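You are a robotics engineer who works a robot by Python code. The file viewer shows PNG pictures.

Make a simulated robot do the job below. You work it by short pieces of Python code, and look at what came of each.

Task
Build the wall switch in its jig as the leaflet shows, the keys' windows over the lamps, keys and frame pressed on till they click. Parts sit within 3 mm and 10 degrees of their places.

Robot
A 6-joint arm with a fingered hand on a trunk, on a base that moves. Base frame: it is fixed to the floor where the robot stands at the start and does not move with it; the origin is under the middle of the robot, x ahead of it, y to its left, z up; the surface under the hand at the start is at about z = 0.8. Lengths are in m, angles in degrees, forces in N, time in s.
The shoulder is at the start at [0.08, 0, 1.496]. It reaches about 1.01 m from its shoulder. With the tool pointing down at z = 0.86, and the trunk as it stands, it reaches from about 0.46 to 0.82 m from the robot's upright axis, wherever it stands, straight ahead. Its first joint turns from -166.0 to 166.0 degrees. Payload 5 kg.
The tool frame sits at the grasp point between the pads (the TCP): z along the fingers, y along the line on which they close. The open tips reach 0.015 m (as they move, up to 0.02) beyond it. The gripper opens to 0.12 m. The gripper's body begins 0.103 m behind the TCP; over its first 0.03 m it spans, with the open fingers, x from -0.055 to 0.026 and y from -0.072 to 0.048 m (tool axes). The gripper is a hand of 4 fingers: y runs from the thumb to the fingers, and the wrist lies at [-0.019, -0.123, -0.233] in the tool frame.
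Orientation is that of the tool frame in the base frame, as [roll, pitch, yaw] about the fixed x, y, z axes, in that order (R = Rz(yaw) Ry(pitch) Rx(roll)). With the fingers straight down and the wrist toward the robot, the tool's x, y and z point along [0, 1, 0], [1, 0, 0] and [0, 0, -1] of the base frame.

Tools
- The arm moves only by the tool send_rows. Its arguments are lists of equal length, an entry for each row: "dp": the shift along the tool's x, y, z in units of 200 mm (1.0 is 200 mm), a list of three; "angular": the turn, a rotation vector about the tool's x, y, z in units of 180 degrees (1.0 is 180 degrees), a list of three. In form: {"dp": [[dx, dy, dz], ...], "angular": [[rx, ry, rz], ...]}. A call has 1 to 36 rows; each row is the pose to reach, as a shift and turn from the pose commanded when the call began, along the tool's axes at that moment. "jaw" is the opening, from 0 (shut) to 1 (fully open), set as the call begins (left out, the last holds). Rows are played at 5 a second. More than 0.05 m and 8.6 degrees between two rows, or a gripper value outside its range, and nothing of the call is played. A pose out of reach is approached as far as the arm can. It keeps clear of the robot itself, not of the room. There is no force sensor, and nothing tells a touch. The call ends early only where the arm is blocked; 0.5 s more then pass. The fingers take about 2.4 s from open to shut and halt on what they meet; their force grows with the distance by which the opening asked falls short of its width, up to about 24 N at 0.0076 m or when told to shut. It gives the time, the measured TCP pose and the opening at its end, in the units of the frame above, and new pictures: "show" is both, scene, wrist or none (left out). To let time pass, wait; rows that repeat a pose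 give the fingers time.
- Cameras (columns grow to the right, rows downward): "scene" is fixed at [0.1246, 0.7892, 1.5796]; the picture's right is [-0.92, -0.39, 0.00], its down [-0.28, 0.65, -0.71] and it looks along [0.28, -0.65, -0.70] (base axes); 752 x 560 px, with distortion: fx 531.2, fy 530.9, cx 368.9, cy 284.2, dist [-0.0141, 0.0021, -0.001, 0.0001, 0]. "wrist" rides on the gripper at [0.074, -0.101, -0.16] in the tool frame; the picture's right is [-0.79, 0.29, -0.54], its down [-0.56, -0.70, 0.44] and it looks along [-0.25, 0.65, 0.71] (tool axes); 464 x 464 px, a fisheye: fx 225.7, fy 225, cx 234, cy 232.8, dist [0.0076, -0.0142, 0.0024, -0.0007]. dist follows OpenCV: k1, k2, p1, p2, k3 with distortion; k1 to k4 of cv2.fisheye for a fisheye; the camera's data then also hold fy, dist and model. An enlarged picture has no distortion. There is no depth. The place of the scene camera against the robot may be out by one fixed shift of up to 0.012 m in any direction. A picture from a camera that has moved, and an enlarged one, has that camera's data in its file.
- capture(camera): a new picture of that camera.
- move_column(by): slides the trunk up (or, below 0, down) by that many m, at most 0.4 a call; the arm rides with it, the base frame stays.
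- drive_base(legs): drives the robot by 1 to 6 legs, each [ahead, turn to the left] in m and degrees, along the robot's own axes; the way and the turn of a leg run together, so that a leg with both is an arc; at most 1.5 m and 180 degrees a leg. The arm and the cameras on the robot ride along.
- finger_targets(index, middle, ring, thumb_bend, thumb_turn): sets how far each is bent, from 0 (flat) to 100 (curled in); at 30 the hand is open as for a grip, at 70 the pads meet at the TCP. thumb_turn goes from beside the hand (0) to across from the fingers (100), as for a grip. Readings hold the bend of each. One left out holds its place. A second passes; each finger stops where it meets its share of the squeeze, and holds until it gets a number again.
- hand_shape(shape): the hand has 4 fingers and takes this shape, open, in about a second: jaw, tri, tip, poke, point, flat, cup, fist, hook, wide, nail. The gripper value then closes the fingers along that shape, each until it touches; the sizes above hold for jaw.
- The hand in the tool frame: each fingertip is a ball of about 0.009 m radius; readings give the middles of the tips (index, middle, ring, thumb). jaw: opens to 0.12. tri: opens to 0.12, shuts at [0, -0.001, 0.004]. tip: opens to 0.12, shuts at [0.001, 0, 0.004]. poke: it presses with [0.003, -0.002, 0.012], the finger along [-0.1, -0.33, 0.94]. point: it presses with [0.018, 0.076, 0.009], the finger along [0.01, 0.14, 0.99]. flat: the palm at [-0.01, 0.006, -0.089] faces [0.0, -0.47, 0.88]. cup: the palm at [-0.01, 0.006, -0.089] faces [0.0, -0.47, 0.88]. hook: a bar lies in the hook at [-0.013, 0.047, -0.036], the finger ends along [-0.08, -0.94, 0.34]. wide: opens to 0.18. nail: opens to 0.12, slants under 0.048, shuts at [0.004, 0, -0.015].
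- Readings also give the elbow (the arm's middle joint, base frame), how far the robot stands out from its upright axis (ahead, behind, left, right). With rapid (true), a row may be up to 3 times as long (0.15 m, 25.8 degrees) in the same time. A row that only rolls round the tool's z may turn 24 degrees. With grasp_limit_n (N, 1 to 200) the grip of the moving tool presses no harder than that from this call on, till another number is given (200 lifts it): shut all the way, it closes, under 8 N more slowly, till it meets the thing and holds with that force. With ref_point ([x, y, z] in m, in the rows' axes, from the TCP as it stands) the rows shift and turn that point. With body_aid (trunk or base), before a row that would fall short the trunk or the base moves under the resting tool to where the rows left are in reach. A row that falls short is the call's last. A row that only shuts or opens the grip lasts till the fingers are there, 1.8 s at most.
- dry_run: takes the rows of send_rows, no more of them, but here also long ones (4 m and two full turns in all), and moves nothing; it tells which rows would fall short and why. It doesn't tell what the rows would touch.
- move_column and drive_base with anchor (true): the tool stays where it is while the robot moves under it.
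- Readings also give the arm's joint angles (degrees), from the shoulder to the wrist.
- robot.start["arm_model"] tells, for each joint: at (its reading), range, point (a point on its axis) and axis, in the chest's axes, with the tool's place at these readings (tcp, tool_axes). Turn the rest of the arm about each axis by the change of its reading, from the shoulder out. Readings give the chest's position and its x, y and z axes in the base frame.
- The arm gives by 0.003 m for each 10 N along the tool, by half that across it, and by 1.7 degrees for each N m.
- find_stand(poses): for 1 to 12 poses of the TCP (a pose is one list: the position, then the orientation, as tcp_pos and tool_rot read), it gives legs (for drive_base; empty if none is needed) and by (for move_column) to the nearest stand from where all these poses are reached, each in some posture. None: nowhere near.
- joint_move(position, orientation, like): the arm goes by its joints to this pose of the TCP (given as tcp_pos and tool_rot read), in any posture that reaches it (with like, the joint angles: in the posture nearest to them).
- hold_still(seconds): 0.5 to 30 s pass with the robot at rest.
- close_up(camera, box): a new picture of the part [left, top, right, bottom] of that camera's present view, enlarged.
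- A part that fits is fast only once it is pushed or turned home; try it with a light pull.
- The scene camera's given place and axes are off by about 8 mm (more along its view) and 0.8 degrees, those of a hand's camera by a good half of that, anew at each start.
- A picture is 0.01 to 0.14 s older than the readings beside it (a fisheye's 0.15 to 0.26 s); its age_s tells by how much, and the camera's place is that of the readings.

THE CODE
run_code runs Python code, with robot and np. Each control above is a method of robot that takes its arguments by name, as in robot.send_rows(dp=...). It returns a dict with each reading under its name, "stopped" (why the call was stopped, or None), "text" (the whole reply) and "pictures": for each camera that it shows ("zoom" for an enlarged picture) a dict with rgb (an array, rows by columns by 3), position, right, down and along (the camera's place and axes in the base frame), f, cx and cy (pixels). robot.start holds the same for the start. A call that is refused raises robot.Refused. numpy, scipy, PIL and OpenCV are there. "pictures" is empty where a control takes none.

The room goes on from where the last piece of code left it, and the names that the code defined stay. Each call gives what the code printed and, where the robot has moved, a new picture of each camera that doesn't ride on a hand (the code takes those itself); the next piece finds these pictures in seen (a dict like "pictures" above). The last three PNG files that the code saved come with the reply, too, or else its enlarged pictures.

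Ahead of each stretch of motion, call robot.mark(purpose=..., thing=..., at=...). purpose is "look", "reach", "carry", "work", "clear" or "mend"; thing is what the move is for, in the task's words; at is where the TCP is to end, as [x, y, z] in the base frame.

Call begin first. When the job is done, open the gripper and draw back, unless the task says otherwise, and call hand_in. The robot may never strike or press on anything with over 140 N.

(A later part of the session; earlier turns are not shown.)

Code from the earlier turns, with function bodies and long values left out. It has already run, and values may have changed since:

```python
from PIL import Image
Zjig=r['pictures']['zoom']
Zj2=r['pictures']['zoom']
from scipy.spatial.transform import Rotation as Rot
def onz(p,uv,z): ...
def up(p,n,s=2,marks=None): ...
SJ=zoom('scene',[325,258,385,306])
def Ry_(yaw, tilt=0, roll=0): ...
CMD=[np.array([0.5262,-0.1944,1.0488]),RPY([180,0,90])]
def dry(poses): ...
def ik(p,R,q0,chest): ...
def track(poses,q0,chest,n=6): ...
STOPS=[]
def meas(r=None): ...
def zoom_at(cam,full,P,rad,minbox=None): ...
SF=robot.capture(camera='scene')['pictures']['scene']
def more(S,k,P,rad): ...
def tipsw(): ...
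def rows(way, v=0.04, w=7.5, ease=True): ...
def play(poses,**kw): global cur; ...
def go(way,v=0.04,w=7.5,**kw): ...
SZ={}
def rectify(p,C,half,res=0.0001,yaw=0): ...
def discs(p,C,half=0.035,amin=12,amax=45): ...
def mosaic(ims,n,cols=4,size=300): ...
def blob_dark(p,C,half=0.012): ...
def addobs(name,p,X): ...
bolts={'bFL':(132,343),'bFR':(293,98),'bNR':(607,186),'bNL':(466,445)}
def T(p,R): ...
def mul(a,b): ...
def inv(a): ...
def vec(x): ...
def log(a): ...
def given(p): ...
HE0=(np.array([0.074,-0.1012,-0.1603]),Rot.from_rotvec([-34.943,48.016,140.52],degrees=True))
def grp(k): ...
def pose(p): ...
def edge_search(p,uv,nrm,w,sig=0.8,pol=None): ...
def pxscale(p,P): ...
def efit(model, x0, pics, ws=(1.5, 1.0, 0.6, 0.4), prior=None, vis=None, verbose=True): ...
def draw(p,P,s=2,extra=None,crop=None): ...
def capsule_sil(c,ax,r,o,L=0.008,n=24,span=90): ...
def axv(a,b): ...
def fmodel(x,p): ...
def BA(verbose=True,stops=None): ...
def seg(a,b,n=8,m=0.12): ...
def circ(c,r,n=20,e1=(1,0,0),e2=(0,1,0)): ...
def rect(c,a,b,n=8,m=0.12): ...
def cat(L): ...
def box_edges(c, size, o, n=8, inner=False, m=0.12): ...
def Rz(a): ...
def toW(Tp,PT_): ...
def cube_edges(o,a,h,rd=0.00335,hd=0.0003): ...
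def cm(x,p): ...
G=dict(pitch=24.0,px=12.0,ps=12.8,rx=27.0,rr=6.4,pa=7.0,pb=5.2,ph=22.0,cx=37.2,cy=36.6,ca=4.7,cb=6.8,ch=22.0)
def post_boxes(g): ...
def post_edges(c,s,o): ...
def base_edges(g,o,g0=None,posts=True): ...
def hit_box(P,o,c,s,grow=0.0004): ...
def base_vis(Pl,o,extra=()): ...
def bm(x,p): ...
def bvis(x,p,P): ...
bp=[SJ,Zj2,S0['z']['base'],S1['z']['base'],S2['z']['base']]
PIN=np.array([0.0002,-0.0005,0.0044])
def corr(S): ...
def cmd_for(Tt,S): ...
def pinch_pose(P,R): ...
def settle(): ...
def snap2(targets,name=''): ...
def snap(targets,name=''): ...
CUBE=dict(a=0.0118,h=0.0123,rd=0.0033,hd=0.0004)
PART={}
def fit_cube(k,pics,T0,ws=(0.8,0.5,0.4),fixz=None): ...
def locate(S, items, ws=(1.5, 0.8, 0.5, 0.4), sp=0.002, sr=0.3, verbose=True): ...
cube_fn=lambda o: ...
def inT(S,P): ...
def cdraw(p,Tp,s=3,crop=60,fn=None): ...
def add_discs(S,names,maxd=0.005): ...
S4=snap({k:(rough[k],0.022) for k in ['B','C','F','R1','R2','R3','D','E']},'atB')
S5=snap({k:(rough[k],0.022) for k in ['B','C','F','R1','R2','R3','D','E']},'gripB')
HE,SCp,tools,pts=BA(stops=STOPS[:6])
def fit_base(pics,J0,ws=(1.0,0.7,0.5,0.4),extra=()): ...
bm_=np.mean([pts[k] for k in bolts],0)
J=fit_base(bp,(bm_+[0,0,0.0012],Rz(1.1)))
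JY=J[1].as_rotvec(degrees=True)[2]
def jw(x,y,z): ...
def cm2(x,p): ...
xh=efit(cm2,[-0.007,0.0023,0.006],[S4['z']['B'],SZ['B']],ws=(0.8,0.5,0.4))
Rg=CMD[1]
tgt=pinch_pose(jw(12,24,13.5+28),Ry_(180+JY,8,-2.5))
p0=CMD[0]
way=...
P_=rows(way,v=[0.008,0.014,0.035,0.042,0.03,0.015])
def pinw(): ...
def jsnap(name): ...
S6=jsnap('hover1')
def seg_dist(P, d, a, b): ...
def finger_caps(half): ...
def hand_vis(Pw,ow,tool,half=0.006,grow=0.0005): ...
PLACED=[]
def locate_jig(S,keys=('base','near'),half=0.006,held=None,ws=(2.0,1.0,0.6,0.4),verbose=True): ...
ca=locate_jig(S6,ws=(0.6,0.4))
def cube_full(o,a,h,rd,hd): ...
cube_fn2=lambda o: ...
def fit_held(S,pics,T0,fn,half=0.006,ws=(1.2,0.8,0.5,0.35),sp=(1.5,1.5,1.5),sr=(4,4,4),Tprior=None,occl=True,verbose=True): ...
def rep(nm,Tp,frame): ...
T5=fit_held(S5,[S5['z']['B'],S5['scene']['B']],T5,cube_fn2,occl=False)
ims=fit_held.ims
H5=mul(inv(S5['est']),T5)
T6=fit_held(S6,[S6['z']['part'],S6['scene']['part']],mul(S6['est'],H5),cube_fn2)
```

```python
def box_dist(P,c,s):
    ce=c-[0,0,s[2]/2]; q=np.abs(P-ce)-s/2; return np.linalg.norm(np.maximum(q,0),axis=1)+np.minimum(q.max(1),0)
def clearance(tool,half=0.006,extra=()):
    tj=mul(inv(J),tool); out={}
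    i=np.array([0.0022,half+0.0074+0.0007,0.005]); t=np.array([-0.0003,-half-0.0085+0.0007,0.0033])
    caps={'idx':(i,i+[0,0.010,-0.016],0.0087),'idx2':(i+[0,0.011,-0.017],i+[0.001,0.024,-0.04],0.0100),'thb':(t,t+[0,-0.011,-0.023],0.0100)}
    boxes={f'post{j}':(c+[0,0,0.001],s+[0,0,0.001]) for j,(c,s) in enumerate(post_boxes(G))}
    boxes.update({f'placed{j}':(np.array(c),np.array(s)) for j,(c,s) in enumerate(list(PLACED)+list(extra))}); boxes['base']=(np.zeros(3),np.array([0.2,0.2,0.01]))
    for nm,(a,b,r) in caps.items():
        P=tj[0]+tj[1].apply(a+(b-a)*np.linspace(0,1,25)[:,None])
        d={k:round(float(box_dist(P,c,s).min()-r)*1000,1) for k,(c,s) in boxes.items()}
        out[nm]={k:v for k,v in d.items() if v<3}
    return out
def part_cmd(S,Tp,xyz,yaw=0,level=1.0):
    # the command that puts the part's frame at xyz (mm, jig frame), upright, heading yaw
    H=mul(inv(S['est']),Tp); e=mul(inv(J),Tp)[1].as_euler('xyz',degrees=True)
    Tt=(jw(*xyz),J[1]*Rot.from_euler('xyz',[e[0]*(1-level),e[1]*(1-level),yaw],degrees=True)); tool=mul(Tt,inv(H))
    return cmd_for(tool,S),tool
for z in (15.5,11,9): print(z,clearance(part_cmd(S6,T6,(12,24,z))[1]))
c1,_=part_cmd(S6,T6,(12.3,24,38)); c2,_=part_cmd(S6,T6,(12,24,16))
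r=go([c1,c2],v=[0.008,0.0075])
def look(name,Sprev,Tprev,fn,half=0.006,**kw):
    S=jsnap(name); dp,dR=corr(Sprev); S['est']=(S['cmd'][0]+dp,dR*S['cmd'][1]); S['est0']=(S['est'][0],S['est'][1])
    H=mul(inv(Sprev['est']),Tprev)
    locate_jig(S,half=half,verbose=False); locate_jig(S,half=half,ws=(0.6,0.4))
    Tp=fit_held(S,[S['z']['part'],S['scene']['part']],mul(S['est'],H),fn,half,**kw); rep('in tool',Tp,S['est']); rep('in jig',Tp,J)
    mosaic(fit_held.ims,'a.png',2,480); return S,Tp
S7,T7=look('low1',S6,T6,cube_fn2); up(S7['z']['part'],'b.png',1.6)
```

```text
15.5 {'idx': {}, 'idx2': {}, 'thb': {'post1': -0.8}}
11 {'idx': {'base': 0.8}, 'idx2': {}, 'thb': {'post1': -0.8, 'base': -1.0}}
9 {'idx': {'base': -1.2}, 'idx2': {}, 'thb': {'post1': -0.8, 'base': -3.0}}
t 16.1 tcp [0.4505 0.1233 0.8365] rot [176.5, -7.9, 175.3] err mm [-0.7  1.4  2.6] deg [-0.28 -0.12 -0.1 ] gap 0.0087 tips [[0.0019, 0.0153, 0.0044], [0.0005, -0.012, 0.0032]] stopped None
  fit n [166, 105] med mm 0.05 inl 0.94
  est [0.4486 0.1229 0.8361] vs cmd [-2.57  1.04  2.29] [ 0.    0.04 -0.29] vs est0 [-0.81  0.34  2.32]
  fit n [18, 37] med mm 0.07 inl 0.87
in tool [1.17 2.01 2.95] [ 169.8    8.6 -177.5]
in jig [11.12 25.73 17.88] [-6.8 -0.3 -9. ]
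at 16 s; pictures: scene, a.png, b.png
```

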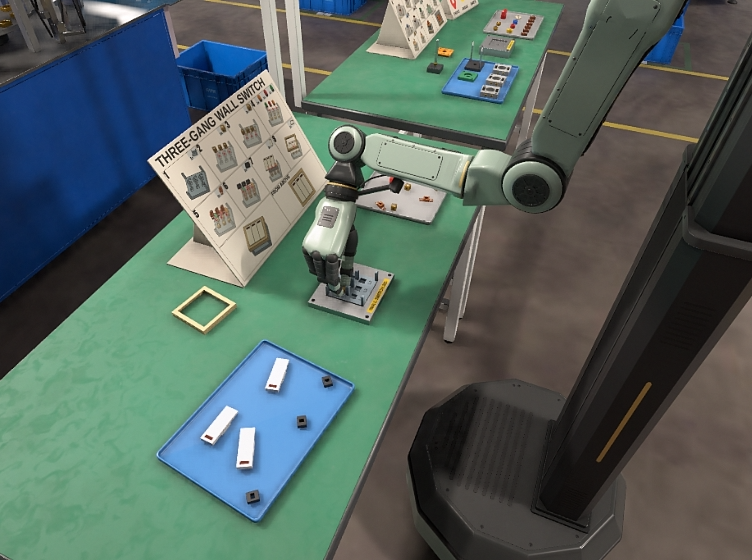

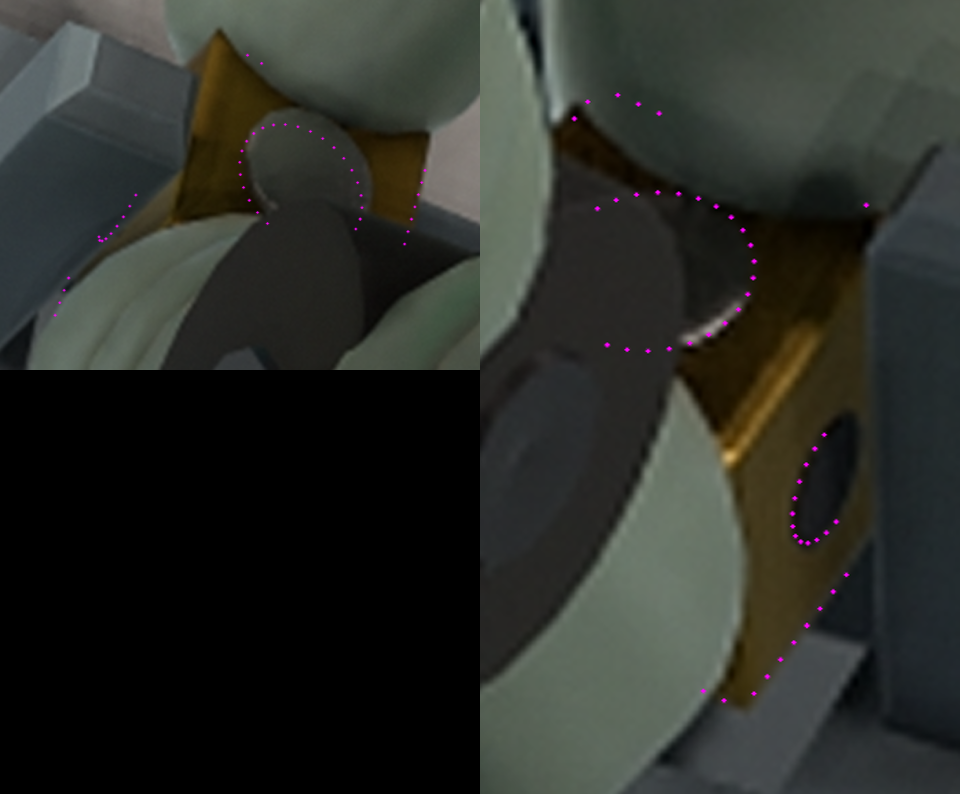

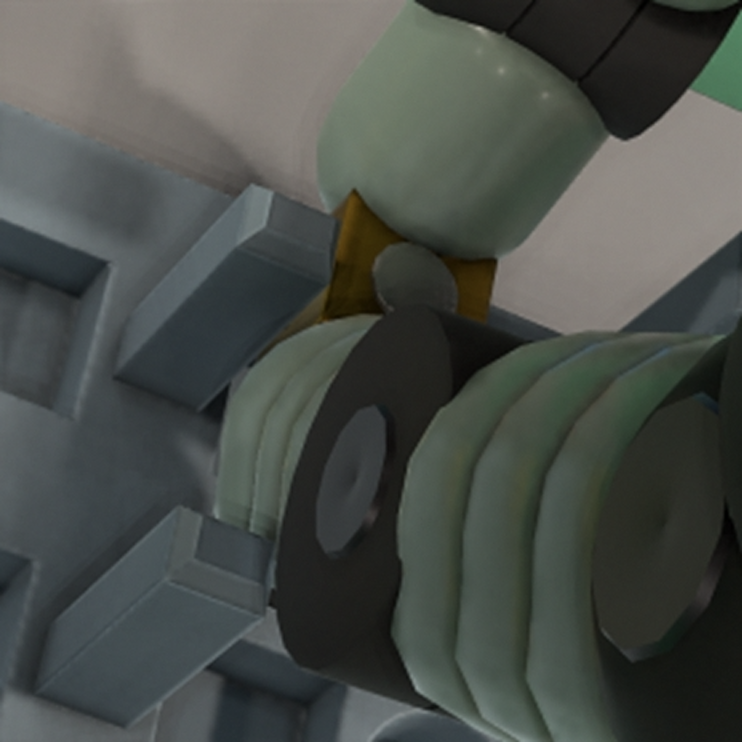

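```python
H6=mul(inv(S6['est']),T6)
def cmd_H(S,H,xyz,rpy=(0,0,0)):
    tool=mul((jw(*xyz),J[1]*Rot.from_euler('xyz',rpy,degrees=True)),inv(H)); return cmd_for(tool,S),tool
for z in (30,20,15,12): print(z,clearance(cmd_H(S6,H6,(12,-24,z))[1]))
robot.mark(purpose='mend',thing='first terminal: thumb brushed a post',at=cmd_H(S6,H6,(12,-24,13))[0][0].round(4).tolist())
way=[cmd_H(S6,H6,p)[0] for p in [(14,24,24),(16,20,35),(16,-16,36),(13.5,-24,30)]]
r=go(way,v=[0.009,0.012,0.02,0.012])
S8,T8=look('hover L3',S6,T6,cube_fn2,ws=(1.8,1.2,0.8,0.5,0.35)); up(S8['z']['part'],'b.png',1.6)
```

```text
30 {'idx': {}, 'idx2': {}, 'thb': {}}
20 {'idx': {'post1': 2.1}, 'idx2': {}, 'thb': {}}
15 {'idx': {'post1': 2.0}, 'idx2': {}, 'thb': {}}
12 {'idx': {'post1': 2.0, 'base': 1.8}, 'idx2': {}, 'thb': {'base': -0.0}}
t 17.6 tcp [0.4534 0.074  0.8483] rot [176.2, -8.0, 175.3] err mm [-0.3  0.1  0.4] deg [ 0.02 -0.04 -0.14] gap 0.0079 tips [[0.0024, 0.0131, 0.0052], [0.0002, -0.0135, 0.0039]] stopped None
  fit n [147, 106] med mm 0.038 inl 0.97
  est [0.4506 0.0745 0.8481] vs cmd [-3.06  0.55  0.23] [ 0.34  0.   -0.12] vs est0 [-1.3  -0.14  0.26]
  fit n [73, 60] med mm 0.058 inl 0.88
in tool [ 1.31 -0.02  2.42] [179.2   9.  174.5]
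in jig [ 11.82 -24.78  30.23] [ 4.  -1.4 -1.1]
at 18 s; pictures: scene, a.png, b.png
```

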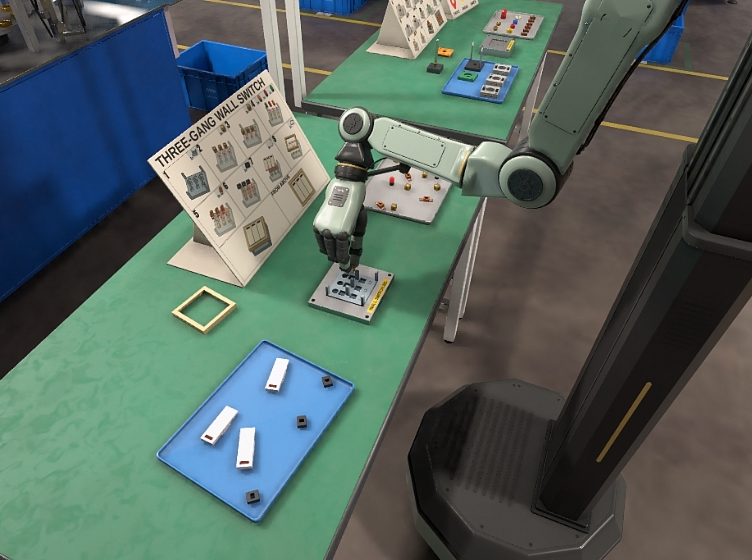

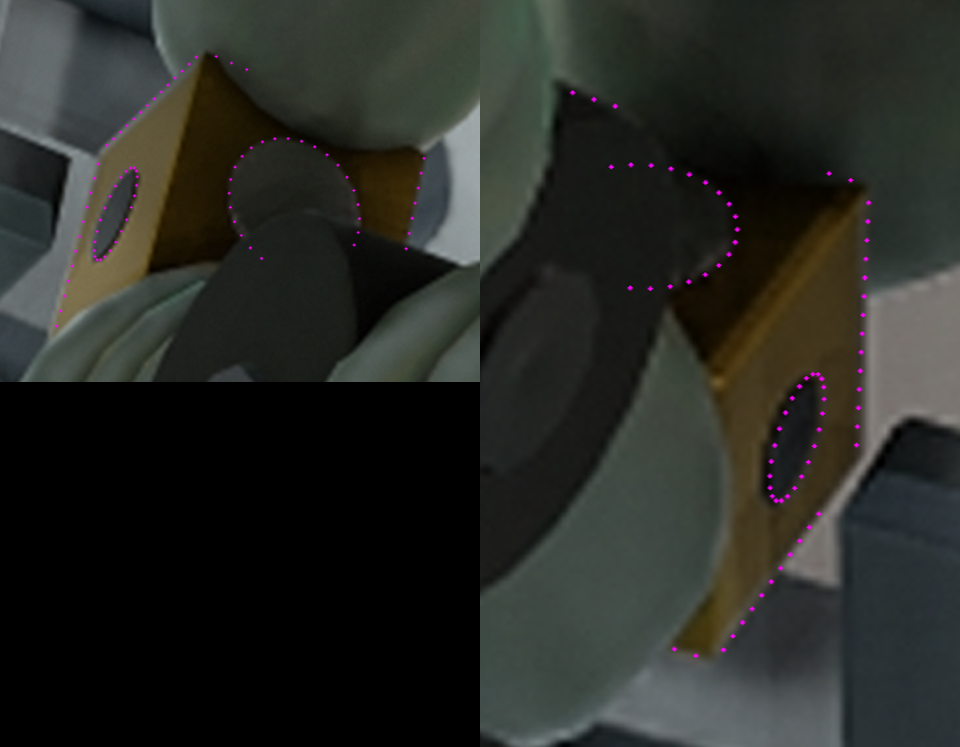

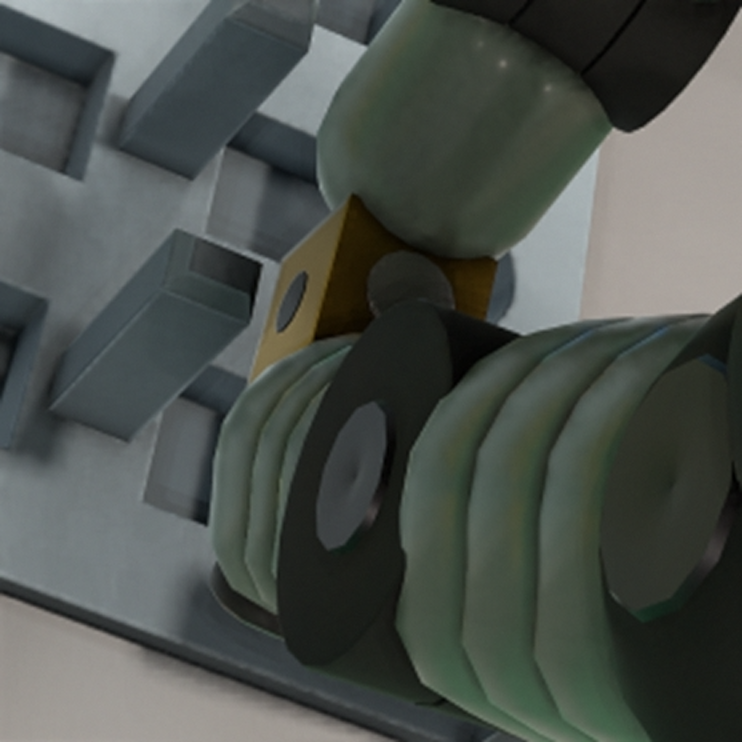

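```python
H8=mul(inv(S8['est']),T8)
print(clearance(cmd_H(S8,H8,(12,-24,12))[1]))
robot.mark(purpose='carry',thing='first terminal',at=cmd_H(S8,H8,(12,-24,12))[0][0].round(4).tolist())
r=go([cmd_H(S8,H8,(12,-24,16.0))[0]],v=0.005)
S9,T9=look('low L3',S8,T8,cube_fn2,ws=(0.8,0.5,0.35),sp=(0.3,0.3,0.3),sr=(1,1,1)); rep('pred',mul(S9['est'],H8),J); up(S9['z']['part'],'b.png',1.6)
```

```text
{'idx': {'post1': 1.9, 'base': 0.9}, 'idx2': {'post1': 2.8}, 'thb': {'base': 0.9}}
t 18.5 tcp [0.4523 0.0763 0.8334] rot [-179.5, -9.1, 175.7] err mm [-1.6  1.4 -0.2] deg [-0.12  0.07 -0.11] gap 0.0079 tips [[0.0024, 0.0131, 0.0052], [0.0002, -0.0135, 0.0039]] stopped None
  fit n [137, 110] med mm 0.039 inl 0.98
  est [0.4508 0.0749 0.8355] vs cmd [-3.07  0.01  1.92] [ 0.94 -0.01 -0.26] vs est0 [-0.01 -0.54  1.69]
  fit n [51, 23] med mm 0.06 inl 0.9
in tool [ 1.69 -0.47  1.83] [179.3   9.7 174.5]
in jig [ 11.65 -24.94  18.33] [ 0.7 -0.7 -0.2]
pred [ 11.98 -24.51  17.69] [ 0.6 -0.  -0.1]
at 19 s; pictures: scene, a.png, b.png
```

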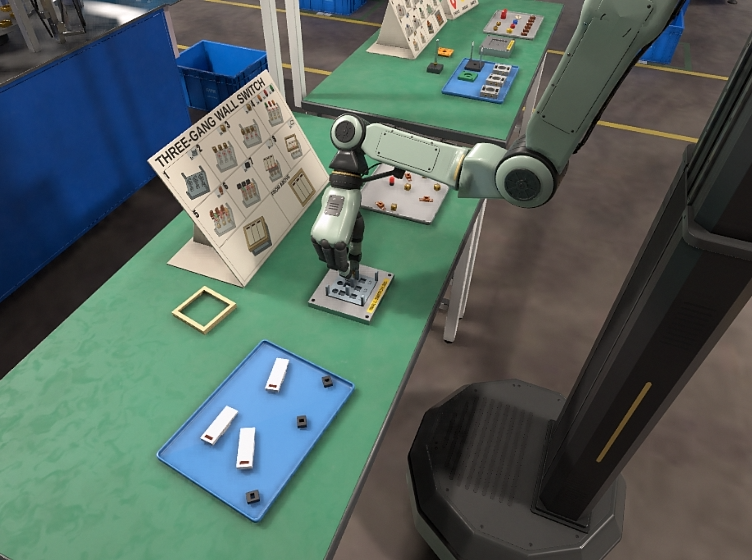

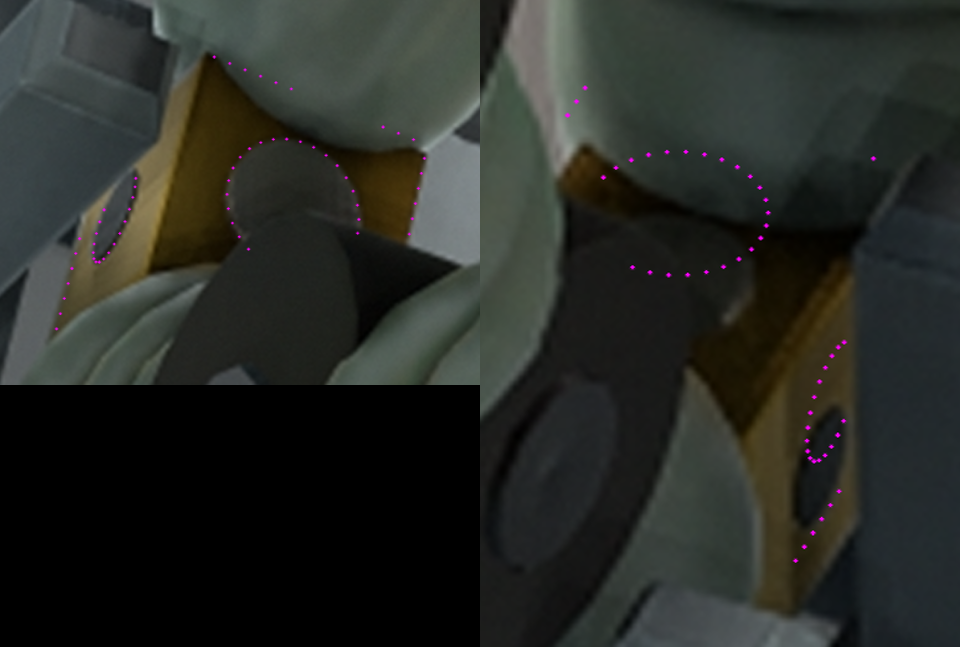

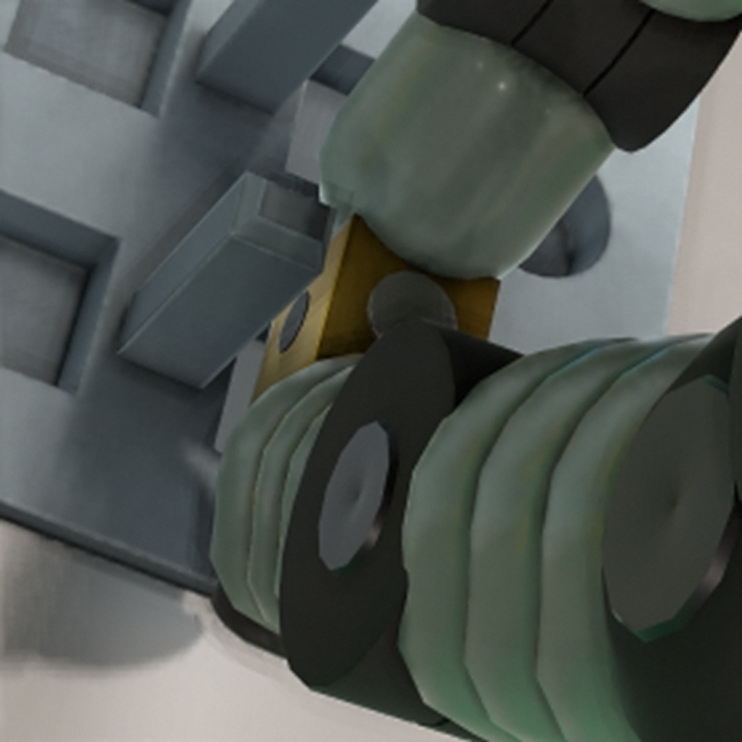

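```python
print([(k,Z['position'].tolist(),Z['age_s']) for k,Z in S9['z'].items()])
S10,T10=look('low L3 again',S8,T8,cube_fn2,ws=(1.2,0.8,0.5,0.35),sp=(0.3,0.3,0.3),sr=(1,1,1)); rep('pred',mul(S10['est'],H8),J)
print([(k,Z['position'].tolist(),Z['age_s']) for k,Z in S10['z'].items()])
ca=locate_jig(S10,ws=(0.5,0.4))
mosaic([draw(S10['z'][k],ca[id(S10['z'][k])][0]) for k in ('base','near')],'b.png',2,750)
```

```text
[('part', [0.3976, -0.0195, 1.0056], 0.204), ('base', [0.3976, -0.0195, 1.0056], 0.204), ('near', [0.3976, -0.0195, 1.0056], 0.204), ('jig', [0.3976, -0.0195, 1.0056], 0.204)]
  fit n [136, 106] med mm 0.039 inl 0.99
  est [0.4508 0.0749 0.8355] vs cmd [-3.07  0.03  1.91] [ 0.94 -0.02 -0.25] vs est0 [-0.01 -0.52  1.68]
  fit n [48, 19] med mm 0.053 inl 0.79
in tool [0.91 0.53 3.21] [177.8   7.8 174.3]
in jig [ 12.31 -23.97  16.84] [-0.8  1.2  0.1]
pred [ 11.98 -24.5   17.68] [ 0.6 -0.  -0.1]
[('part', [0.3976, -0.0195, 1.0056], 0.204), ('base', [0.3976, -0.0195, 1.0056], 0.204), ('near', [0.3976, -0.0195, 1.0056], 0.204), ('jig', [0.3976, -0.0195, 1.0056], 0.204)]
  fit n [132, 110] med mm 0.038 inl 0.99
  est [0.4508 0.0749 0.8356] vs cmd [-3.08 -0.01  1.98] [ 0.91 -0.01 -0.26] vs est0 [-0.02 -0.56  1.75]
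at 19 s; pictures: a.png, b.png
```

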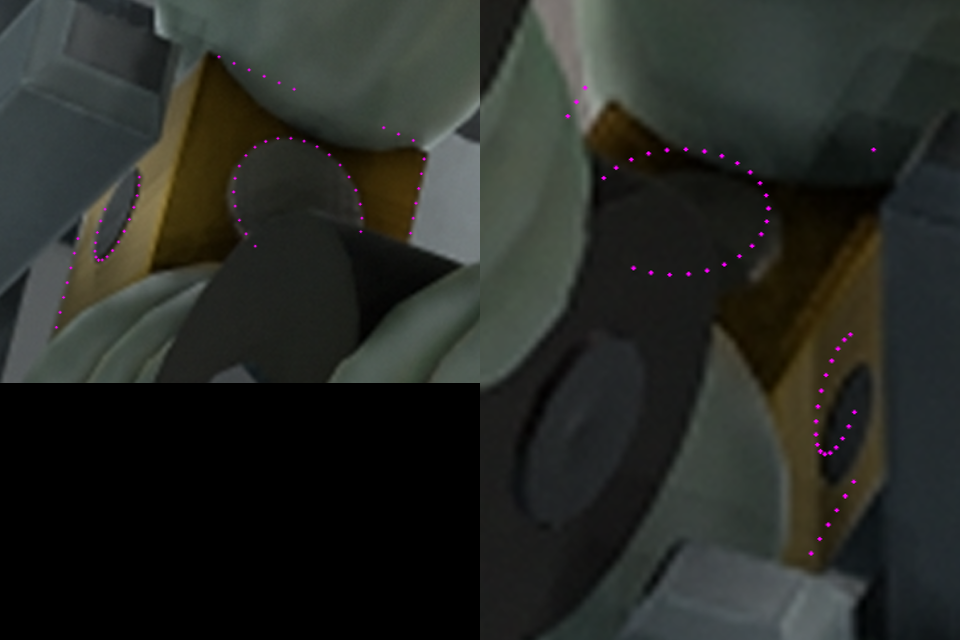

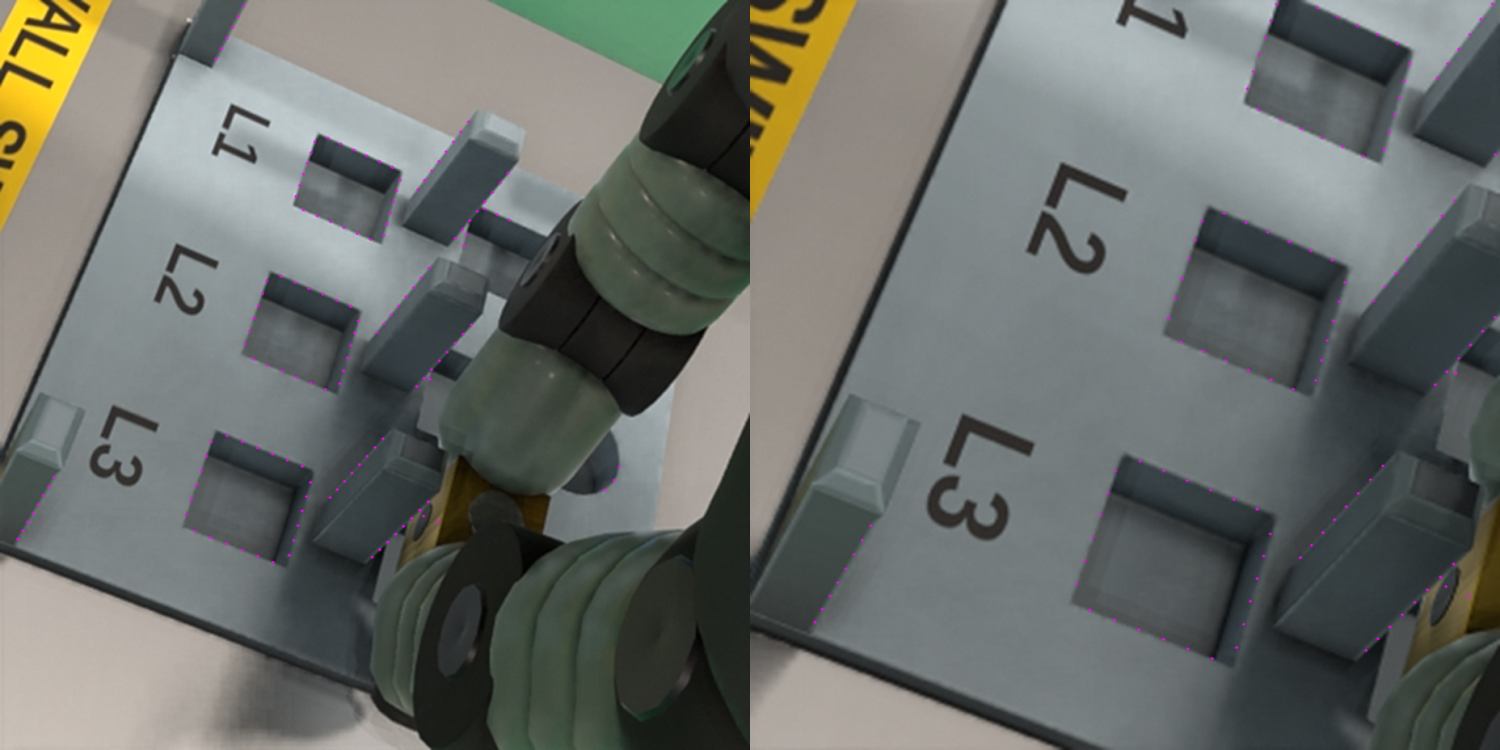

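```python
def inJ(P): return J[1].inv().apply(np.array(P)-J[0])*1000
print(inJ(onz(Zjig,[(281,80),(637,179),(481,471),(98,354)],J[0][2]-0.002)))
print(inJ(onz(Zjig,[(578,206),(609,215),(495,424),(464,414)],J[0][2]-0.002)))
print([inJ(pts[k]) for k in bolts])
G.update(ox=65.0,oy=70.0,oz=-2.0,lx=-54.0,la=11.0,lb=96.0,bx=40.0,by=40.0,pt=24.0,pc=1.3,ct=24.0,cc=1.3)
def jig_edges(g,o,g0=None):
    g0=g0 or g; L=[base_edges(g,o,g0)]; m=1e-3
    L.append(rect([0,0,g['oz']*m],2*g['ox']*m,2*g['oy']*m,24,0.03))
    L.append(rect([g['lx']*m,0,g['oz']*m],g['la']*m,g['lb']*m,12,0.1))
    L.append(rect([0,0,0],2*g['bx']*m,2*g['by']*m,16,0.12))
    for l in(1,0,-1): L.append(rect([0,l*g['pitch']*m,g['pt']*m],(g['pa']-2*g['pc'])*m,(g['pb']-2*g['pc'])*m,2,0.3))
    for sx in(1,-1):
        for sy in(1,-1): L.append(rect([sx*g['cx']*m,sy*g['cy']*m,g['ct']*m],(g['ca']-2*g['cc'])*m,(g['cb']-2*g['cc'])*m,2,0.3))
    return cat(L)
def jvis(Pl,o,S=None,half=0.006,extra=()):
    ok=base_vis(Pl,o,list(PLACED)+list(extra))
    if S is not None: ok&=hand_vis(J[0]+J[1].apply(Pl),J[0]+J[1].apply(o),S['est'],half,0.004)
    return ok
def jdraw(p,S=None,s=2):
    o=J[1].inv().apply(pose(p)[0]-J[0]); L=jig_edges(G,o); ok=jvis(L[0],o,S); return draw(p,toW(J,L)[0][ok],s)
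Image.fromarray(jdraw(S6['z']['jig'],S6,2.5)).save('a.png');Image.fromarray(jdraw(Zjig,None,1.6)).save('b.png')
```

```text
[[ 64.8326 -69.7309  -2.    ]
 [-64.8366 -69.9893  -2.    ]
 [-64.8907  69.1452  -2.    ]
 [ 64.9438  69.5406  -2.    ]]
[[-51.2438 -50.4815  -2.    ]
 [-62.1764 -50.3855  -2.    ]
 [-61.7072  49.6415  -2.    ]
 [-51.2799  49.4163  -2.    ]]
[array([57.0832, 62.1141, -1.2727]), array([ 56.9133, -62.0371,  -1.2727]), array([-57.0484, -61.9906,  -1.2727]), array([-57.0603,  61.9886,  -1.2727])]
at 19 s; pictures: a.png, b.png
```

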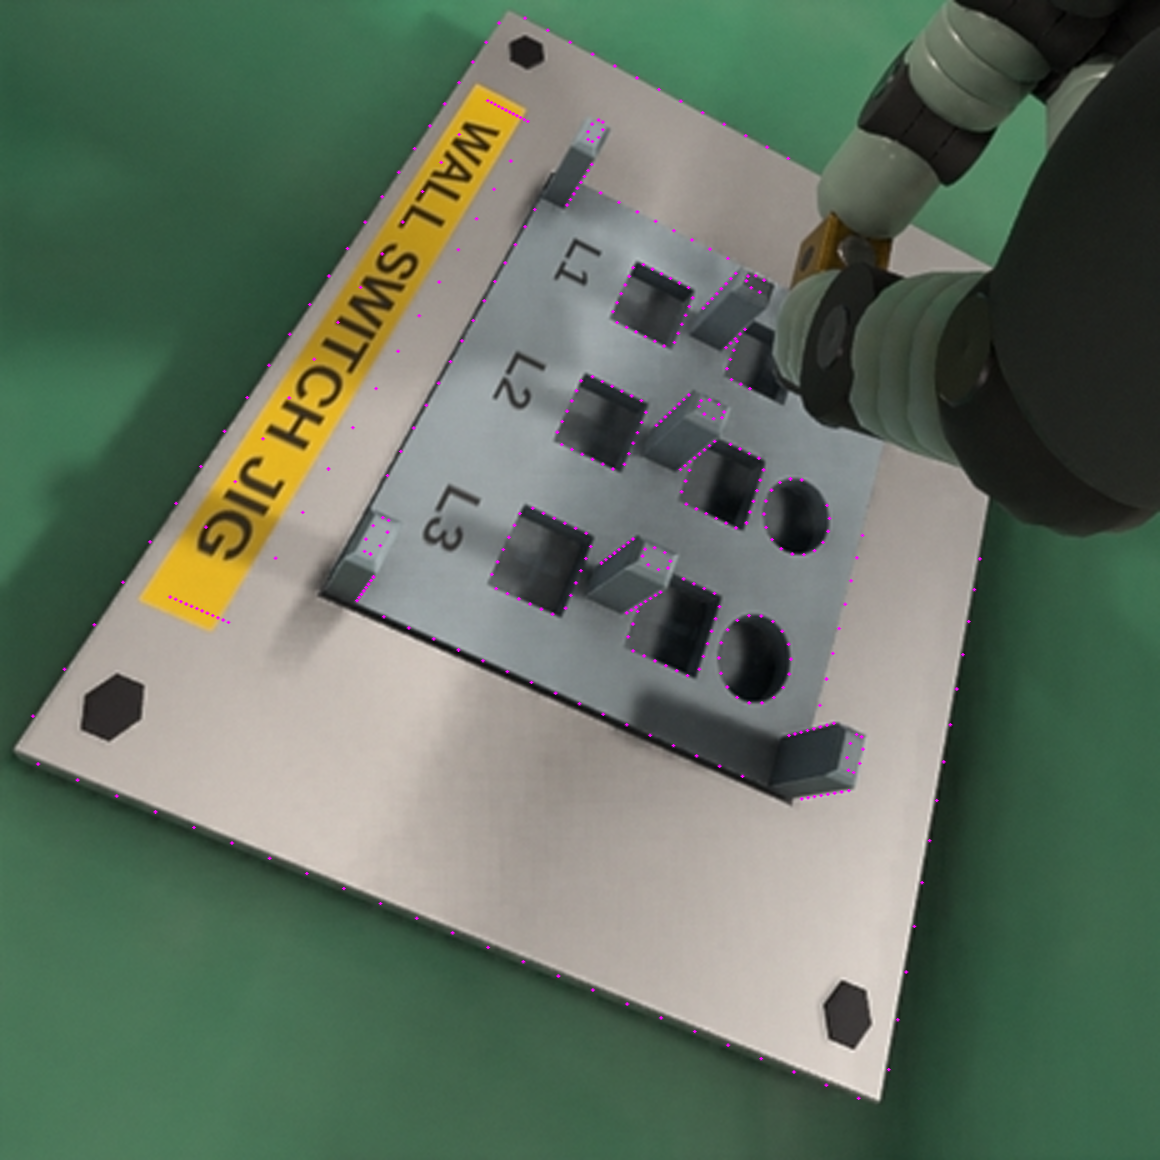

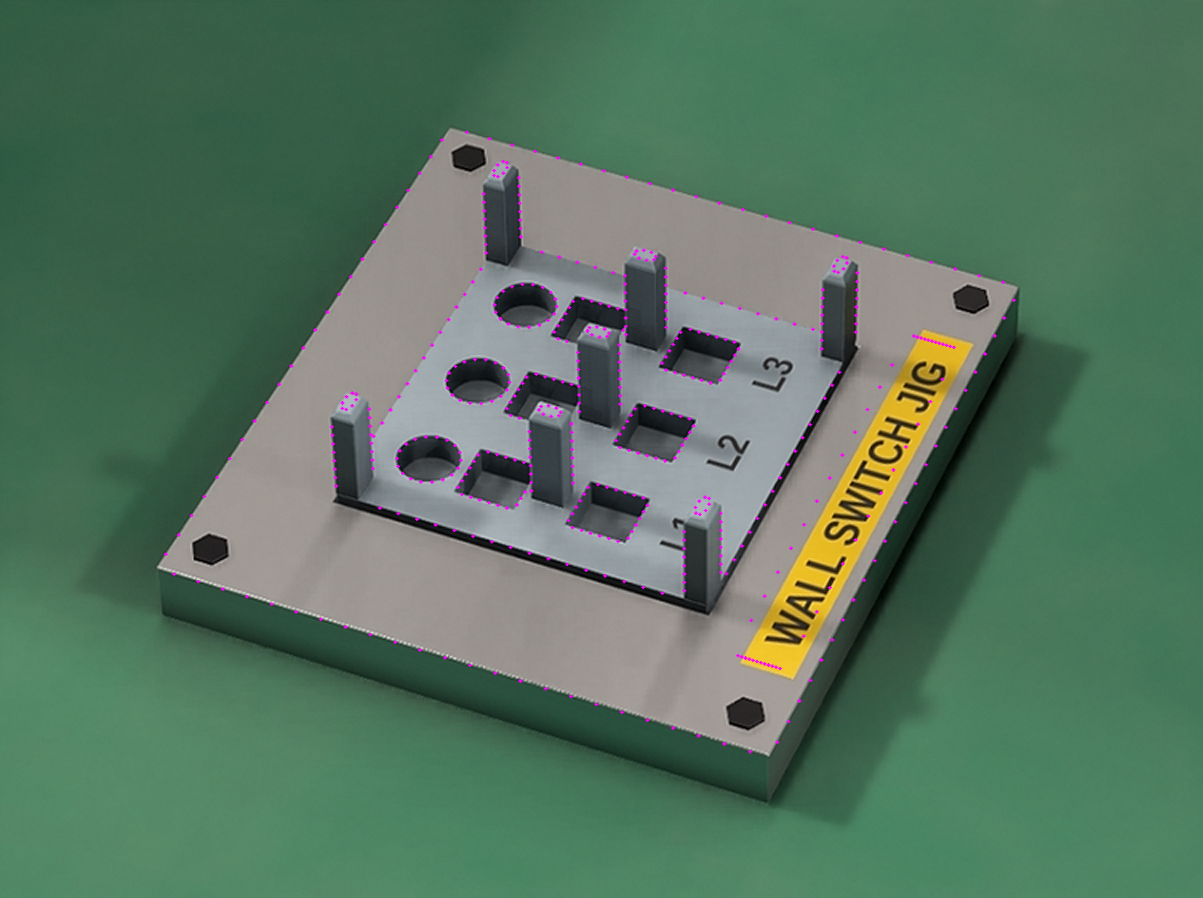

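```python
G.update(lx=-56.6,la=10.8,lb=100.0,hr=4.1,ha=0.0,hz=-1.3,hx=57.0,hy=62.0)
def jig_edges(g,o,g0=None):
    g0=g0 or g; L=[base_edges(g,o,g0)]; m=1e-3
    L.append(rect([g['lx']*m,0,g['oz']*m],g['la']*m,g['lb']*m,14,0.1))
    for l in(1,0,-1): L.append(rect([0,l*g['pitch']*m,g['pt']*m],(g['pa']-2*g['pc'])*m,(g['pb']-2*g['pc'])*m,2,0.3))
    for sx in(1,-1):
        for sy in(1,-1):
            L.append(rect([sx*g['cx']*m,sy*g['cy']*m,g['ct']*m],(g['ca']-2*g['cc'])*m,(g['cb']-2*g['cc'])*m,2,0.3))
            c=np.array([sx*g['hx'],sy*g['hy'],g['hz']])*m; a=np.radians(g['ha']+60*np.arange(7)); K=c+g['hr']*m*np.c_[np.cos(a),np.sin(a),0*a]
            L+= [seg(K[i],K[i+1],3,0.25) for i in range(6)]
    return cat(L)
im,_=rectify(Zjig,jw(-57,62,-1.3),0.008,yaw=JY); im2,_=rectify(S6['z']['jig'],jw(-57,-62,-1.3),0.008,yaw=JY); mosaic([im,im2],'a.png',2,300)
more(S10,'lab',jw(-55,-30,0),0.04); more(S10,'lab2',jw(-55,35,0),0.04)
def gfit(Ss,keys,scene_pics,ws,fitJ=True):
    global J
    t0=[S['est'] for S in Ss]; J0=J; pics=list(scene_pics); own={id(p):None for p in pics}
    for i,S in enumerate(Ss):
        for k in ('base','near','jig','lab','lab2'):
            if k in S['z']: pics.append(S['z'][k]); own[id(S['z'][k])]=i
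    oc={id(p):J0[1].inv().apply(pose(p)[0]-J0[0]) for p in pics}
    vs={id(p):jvis(jig_edges(G,oc[id(p)])[0],oc[id(p)],None if own[id(p)] is None else Ss[own[id(p)]]) for p in pics}
    nk=len(keys); memo={}
    def m(x,p):
        key=(x[4:4+nk].tobytes(),id(p))
        if key not in memo: memo[key]=jig_edges({**G,**dict(zip(keys,x[4:4+nk]))},oc[id(p)],G)
        Tj=(x[:3],Rz(x[3])); i=own[id(p)]
        if i is not None: Tj=mul(mul(t0[i],inv(mul(t0[i],vec(x[4+nk+6*i:10+nk+6*i])))),Tj)
        return toW(Tj,memo[key])
    def pr(x):
        r=[]
        for i,S in enumerate(Ss):
            e=log(mul(inv(S['read']),mul(t0[i],vec(x[4+nk+6*i:10+nk+6*i])))); r+=[e[:3]/0.003,e[3:]/np.radians(0.3)]
        r.append((x[4:4+nk]-np.array([G[k] for k in keys]))/2)
        return np.concatenate(r)
    x=efit(m,np.r_[J[0],J[1].as_rotvec(degrees=True)[2],[G[k] for k in keys],np.zeros(6*len(Ss))],pics,ws=ws,prior=pr,vis=lambda x,p,P:vs[id(p)])
    J=(x[:3],Rz(x[3])); G.update(dict(zip(keys,x[4:4+nk].tolist())))
    for i,S in enumerate(Ss):
        S['est']=mul(t0[i],vec(x[4+nk+6*i:10+nk+6*i]))
        print(S['name'],'vs cmd',((S['est'][0]-S['cmd'][0])*1000).round(2),np.degrees((S['est'][1]*S['cmd'][1].inv()).as_rotvec()).round(2),'vs read',((S['est'][0]-S['read'][0])*1000).round(2),np.degrees((S['est'][1]*S['read'][1].inv()).as_rotvec()).round(2))
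    print(x[:4],{k:round(G[k],2) for k in keys})
def setread(S):
    g=mul(S['given'],inv(HE0)); S['read']=((g[0]+S['tool'][0])/2,Rot.concatenate([g[1],S['tool'][1]]).mean())
for S in STOPS: setread(S)
```

```text
at 19 s; pictures: a.png
```

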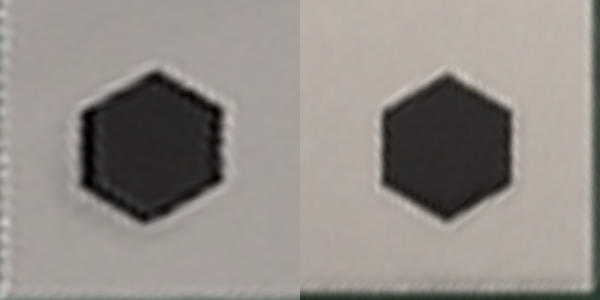

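```python
import time; t_=time.time()
G.update(hr=4.0,hz=-1.4)
dp,dR=corr(S8); S10['est']=(S10['cmd'][0]+dp,S10['read'][1])
gfit([S6,S8,S10],['ps','rr','pa','pb','cx','cy','ca','cb','lx','la','lb','oz','hr','hz','pt','pc','ct','cc'],[SJ,Zj2,Zjig],ws=(1.5,0.9,0.6,0.4)); print(time.time()-t_)
T8=fit_held(S8,[S8['z']['part'],S8['scene']['part']],mul(S8['est'],H8),cube_fn2); rep('8 in tool',T8,S8['est']); ims=fit_held.ims; H8=mul(inv(S8['est']),T8)
T10=fit_held(S10,[S10['z']['part'],S10['scene']['part']],mul(S10['est'],H8),cube_fn2); rep('in tool',T10,S10['est']); rep('in jig',T10,J); rep('pred',mul(S10['est'],H8),J)
mosaic(ims+fit_held.ims,'a.png',4,380); mosaic([jdraw(S10['z'][k],S10) for k in('base','jig')],'b.png',2,750)
```

```text
fit n [342, 385, 452, 234, 133, 364, 170, 116, 280, 150, 121, 255, 79, 76] med mm 0.067 inl 0.9
hover1 vs cmd [-1.54  0.13  0.03] [-0.23  0.37  0.11] vs read [-2.22  0.25 -1.  ] [-0.23  0.08  0.08]
hover L3 vs cmd [-3.21 -0.67  1.17] [-0.01 -0.34 -0.2 ] vs read [-2.66 -1.72  0.03] [-0.02 -0.34 -0.07]
low L3 again vs cmd [-3.12 -1.22  2.84] [ 0.59 -0.46 -0.33] vs read [-1.44 -2.64  2.47] [ 0.73 -0.59 -0.22]
[0.437  0.0987 0.8151 1.1366] {'ps': 12.9, 'rr': 6.4, 'pa': 6.92, 'pb': 4.8, 'cx': 37.58, 'cy': 36.48, 'ca': 4.67, 'cb': 7.02, 'lx': -56.53, 'la': 10.79, 'lb': 99.62, 'oz': -1.4, 'hr': 3.99, 'hz': -1.05, 'pt': 24.3, 'pc': 1.0, 'ct': 23.0, 'cc': 0.79}
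85.92329382896423
  fit n [71, 54] med mm 0.052 inl 0.93
8 in tool [0.67 0.82 3.85] [177.9   8.7 176.1]
  fit n [50, 20] med mm 0.047 inl 0.83
in tool [0.28 1.45 4.45] [174.6   7.1 176.2]
in jig [ 12.52 -23.79  17.03] [-4.6  1.5 -1.8]
pred [ 12.16 -24.39  17.67] [-1.3 -0.1 -1.7]
at 19 s; pictures: a.png, b.png
```

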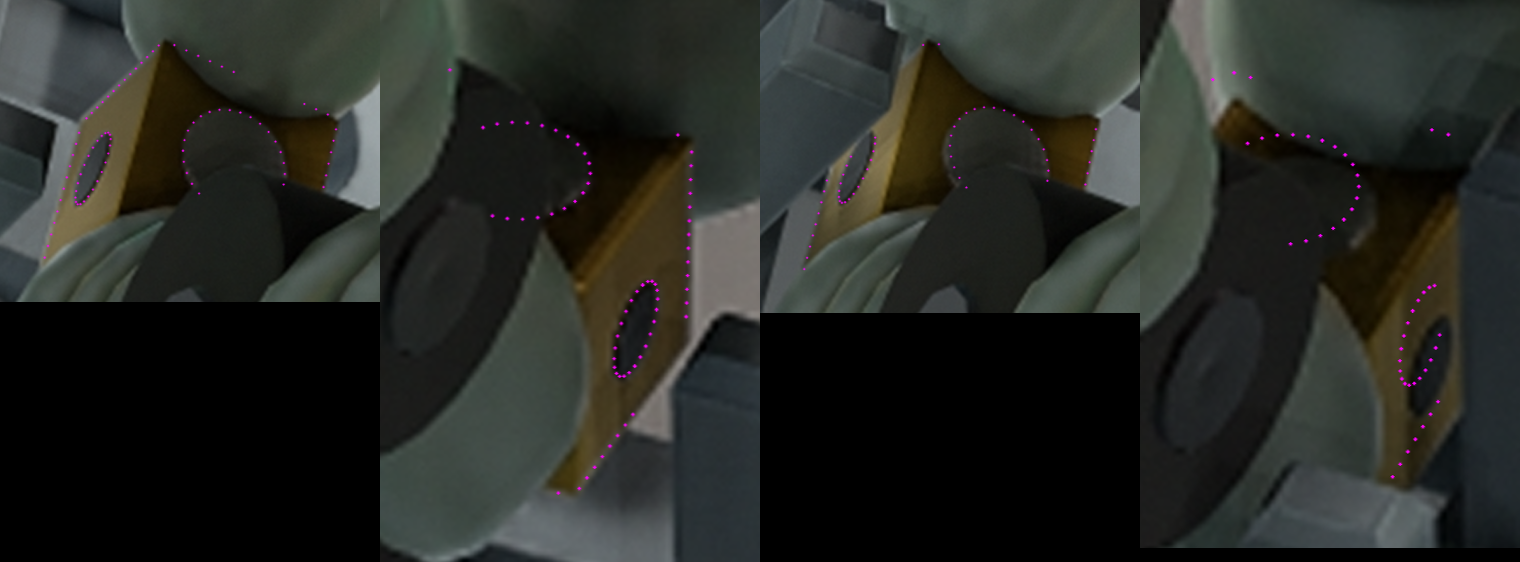

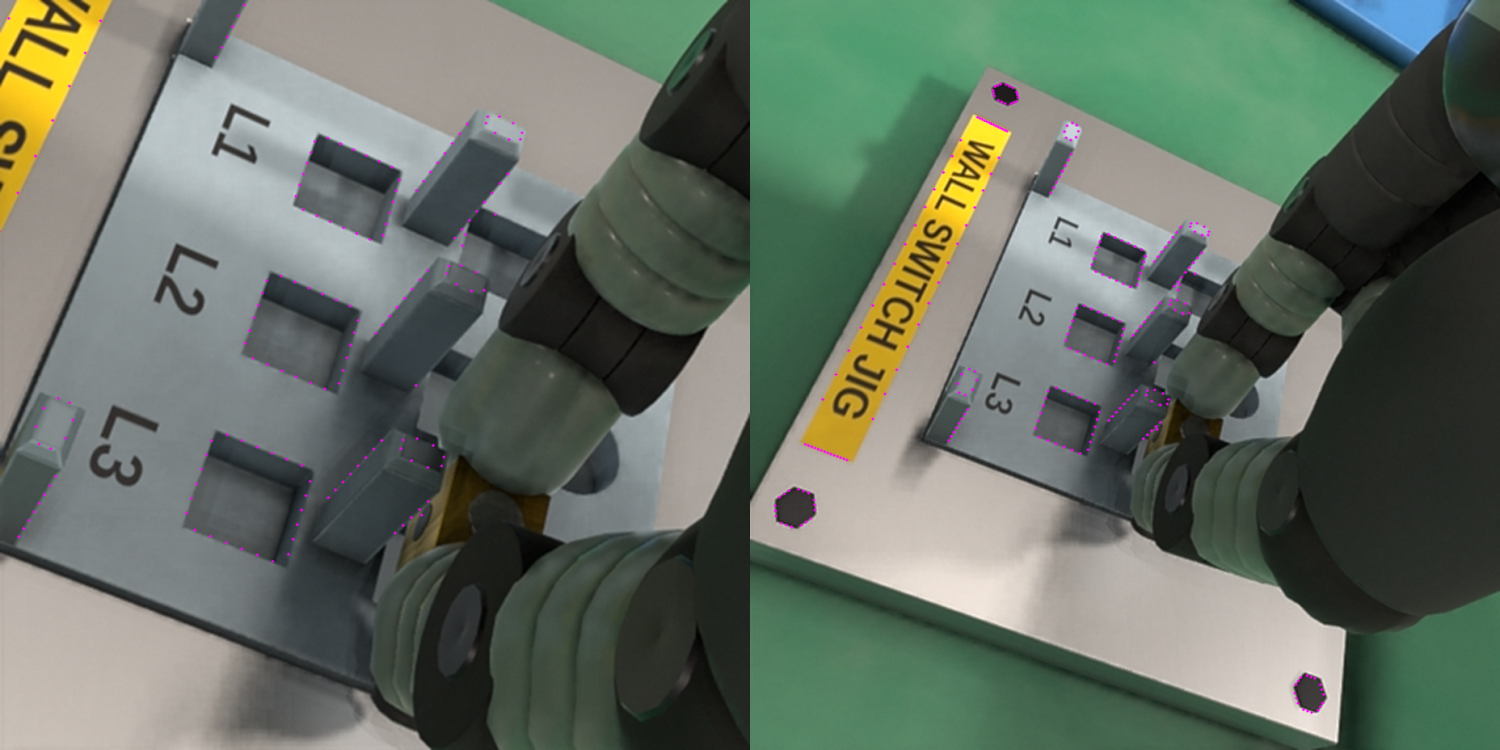

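```python
G.update(pb=5.1,pa=6.85)
gfit([S6],['ps','rr','pa','pb','cx','cy','ca','cb','lx','la','lb','oz','hr','hz','pt','pc','ct','cc'],[SJ,Zj2,Zjig],ws=(1.0,0.6,0.4))
JP=J; J_first=J
def plate_edges(g):
    m=1e-3; L=[rect([g['lx']*m,0,g['oz']*m],g['la']*m,g['lb']*m,14,0.1)]
    for sx in(1,-1):
        for sy in(1,-1):
            c=np.array([sx*g['hx'],sy*g['hy'],g['hz']])*m; a=np.radians(g['ha']+60*np.arange(7)); K=c+g['hr']*m*np.c_[np.cos(a),np.sin(a),0*a]
            L+= [seg(K[i],K[i+1],4,0.25) for i in range(6)]
    return cat(L)
def base_full(g,o):
    m=1e-3; L=[base_edges(g,o)]
    for l in(1,0,-1): L.append(rect([0,l*g['pitch']*m,g['pt']*m],(g['pa']-2*g['pc'])*m,(g['pb']-2*g['pc'])*m,2,0.3))
    return cat(L)
def locate2(S,half=0.006,ws=(1.8,1.2,0.8,0.5,0.4),held=(),free6=False,verbose=True,basefn=None):
    # solves the tool pose and the base's pose in the jig
    global J
    t0=S['est']; J0=J
    pics=[S['z'][k] for k in('base','near','jig','lab','lab2') if k in S['z']]+[S['scene'][k] for k in('base','part') if k in S['scene']]
    C={}
    for p in pics:
        ow=pose(p)[0]; o=J0[1].inv().apply(ow-J0[0]); B=(basefn or base_full)(G,o); ok=jvis(B[0],o,S,half,held); B=(B[0][ok],B[1][ok])
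        if 'stop' in p:
            Pl=toW(JP,plate_edges(G)); ok=jvis(J0[1].inv().apply(Pl[0]-J0[0]),o,S,half,held); Pl=(Pl[0][ok],Pl[1][ok])
        else: Pl=(np.zeros((0,3)),np.zeros((0,3)))
        C[id(p)]=(B,Pl)
    def m(x,p):
        B,Pl=C[id(p)]; L=cat([toW(mul(J0,vec(x[6:])),B),Pl])
        return toW(mul(t0,inv(mul(t0,vec(x[:6])))),L) if 'stop' in p else L
    sz=(0.001,np.radians(1)) if free6 else (0.00002,np.radians(0.02))
    def pr(x):
        e=log(mul(inv(S['read']),mul(t0,vec(x[:6])))); b=log(mul(inv(JP),mul(J0,vec(x[6:]))))
        return np.r_[e[:3]/0.003,e[3:]/np.radians(0.2),b[:2]/0.002,b[2]/sz[0],b[3:5]/sz[1],b[5]/np.radians(2)]
    x=efit(m,np.zeros(12),pics,ws=ws,prior=pr,verbose=verbose)
    locate2.ims=[(p,m(x,p)[0]) for p in pics]; locate2.t0=t0
    locate2.ims=[draw(p,P) for p,P in locate2.ims]
    S['est']=mul(t0,vec(x[:6])); J=mul(J0,vec(x[6:])); S['J']=J
    if verbose:
        print('  vs cmd',((S['est'][0]-S['cmd'][0])*1000).round(2),np.degrees((S['est'][1]*S['cmd'][1].inv()).as_rotvec()).round(2),'vs read',((S['est'][0]-S['read'][0])*1000).round(2),np.degrees((S['est'][1]*S['read'][1].inv()).as_rotvec()).round(2)); rep('  base in jig',J,JP)
S10['scene']['base']=zoom_at('scene',SF,JP[0],0.05)
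for S in (S6,S7,S8,S10):
    dp,dR=corr(S6); S['est']=(S['cmd'][0]+dp,S['read'][1]); print(S['name']); locate2(S,free6=True)
mosaic([locate2.ims[i] for i in (0,2,5,6)],'a.png',2,750)
```

```text
fit n [345, 390, 450, 241, 137, 353] med mm 0.058 inl 0.91
hover1 vs cmd [-1.72  0.61  0.3 ] [-0.26  0.38  0.15] vs read [-2.39  0.73 -0.73] [-0.26  0.1   0.12]
[0.4368 0.0991 0.8155 1.1682] {'ps': 12.89, 'rr': 6.4, 'pa': 6.76, 'pb': 5.11, 'cx': 37.51, 'cy': 36.47, 'ca': 4.79, 'cb': 6.96, 'lx': -56.47, 'la': 10.77, 'lb': 99.66, 'oz': -1.61, 'hr': 4.01, 'hz': -1.48, 'pt': 24.02, 'pc': 0.97, 'ct': 23.04, 'cc': 0.82}
hover1
  fit n [237, 131, 358, 214] med mm 0.054 inl 0.91
  vs cmd [-1.77  0.61  0.25] [-0.27  0.35  0.15] vs read [-2.44  0.73 -0.78] [-0.27  0.07  0.13]
  base in jig [-0.03 -0.02 -0.07] [-0.  -0.1  0. ]
low1
  fit n [193, 121, 316, 132] med mm 0.057 inl 0.94
  vs cmd [-2.62  0.47  2.13] [-0.24  0.06 -0.24] vs read [-1.99 -1.49  0.16] [-0.04  0.12 -0.08]
  base in jig [-0.12 -0.45 -0.1 ] [-0.   0.1  0.1]
hover L3
  fit n [173, 120, 295, 227] med mm 0.049 inl 0.93
  vs cmd [-3.22 -0.4   0.91] [ 0.02 -0.12 -0.22] vs read [-2.67 -1.45 -0.23] [ 0.01 -0.12 -0.09]
  base in jig [-0.05 -0.52 -0.04] [-0.1 -0.1 -0. ]
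low L3 again
  fit n [156, 111, 267, 80, 84, 229, 226] med mm 0.05 inl 0.94
  vs cmd [-3.15 -0.92  2.63] [ 0.52 -0.12 -0.33] vs read [-1.47 -2.34  2.26] [ 0.66 -0.25 -0.21]
  base in jig [-0.04 -0.48 -0.05] [-0.1 -0.1 -0. ]
at 19 s; pictures: a.png
```

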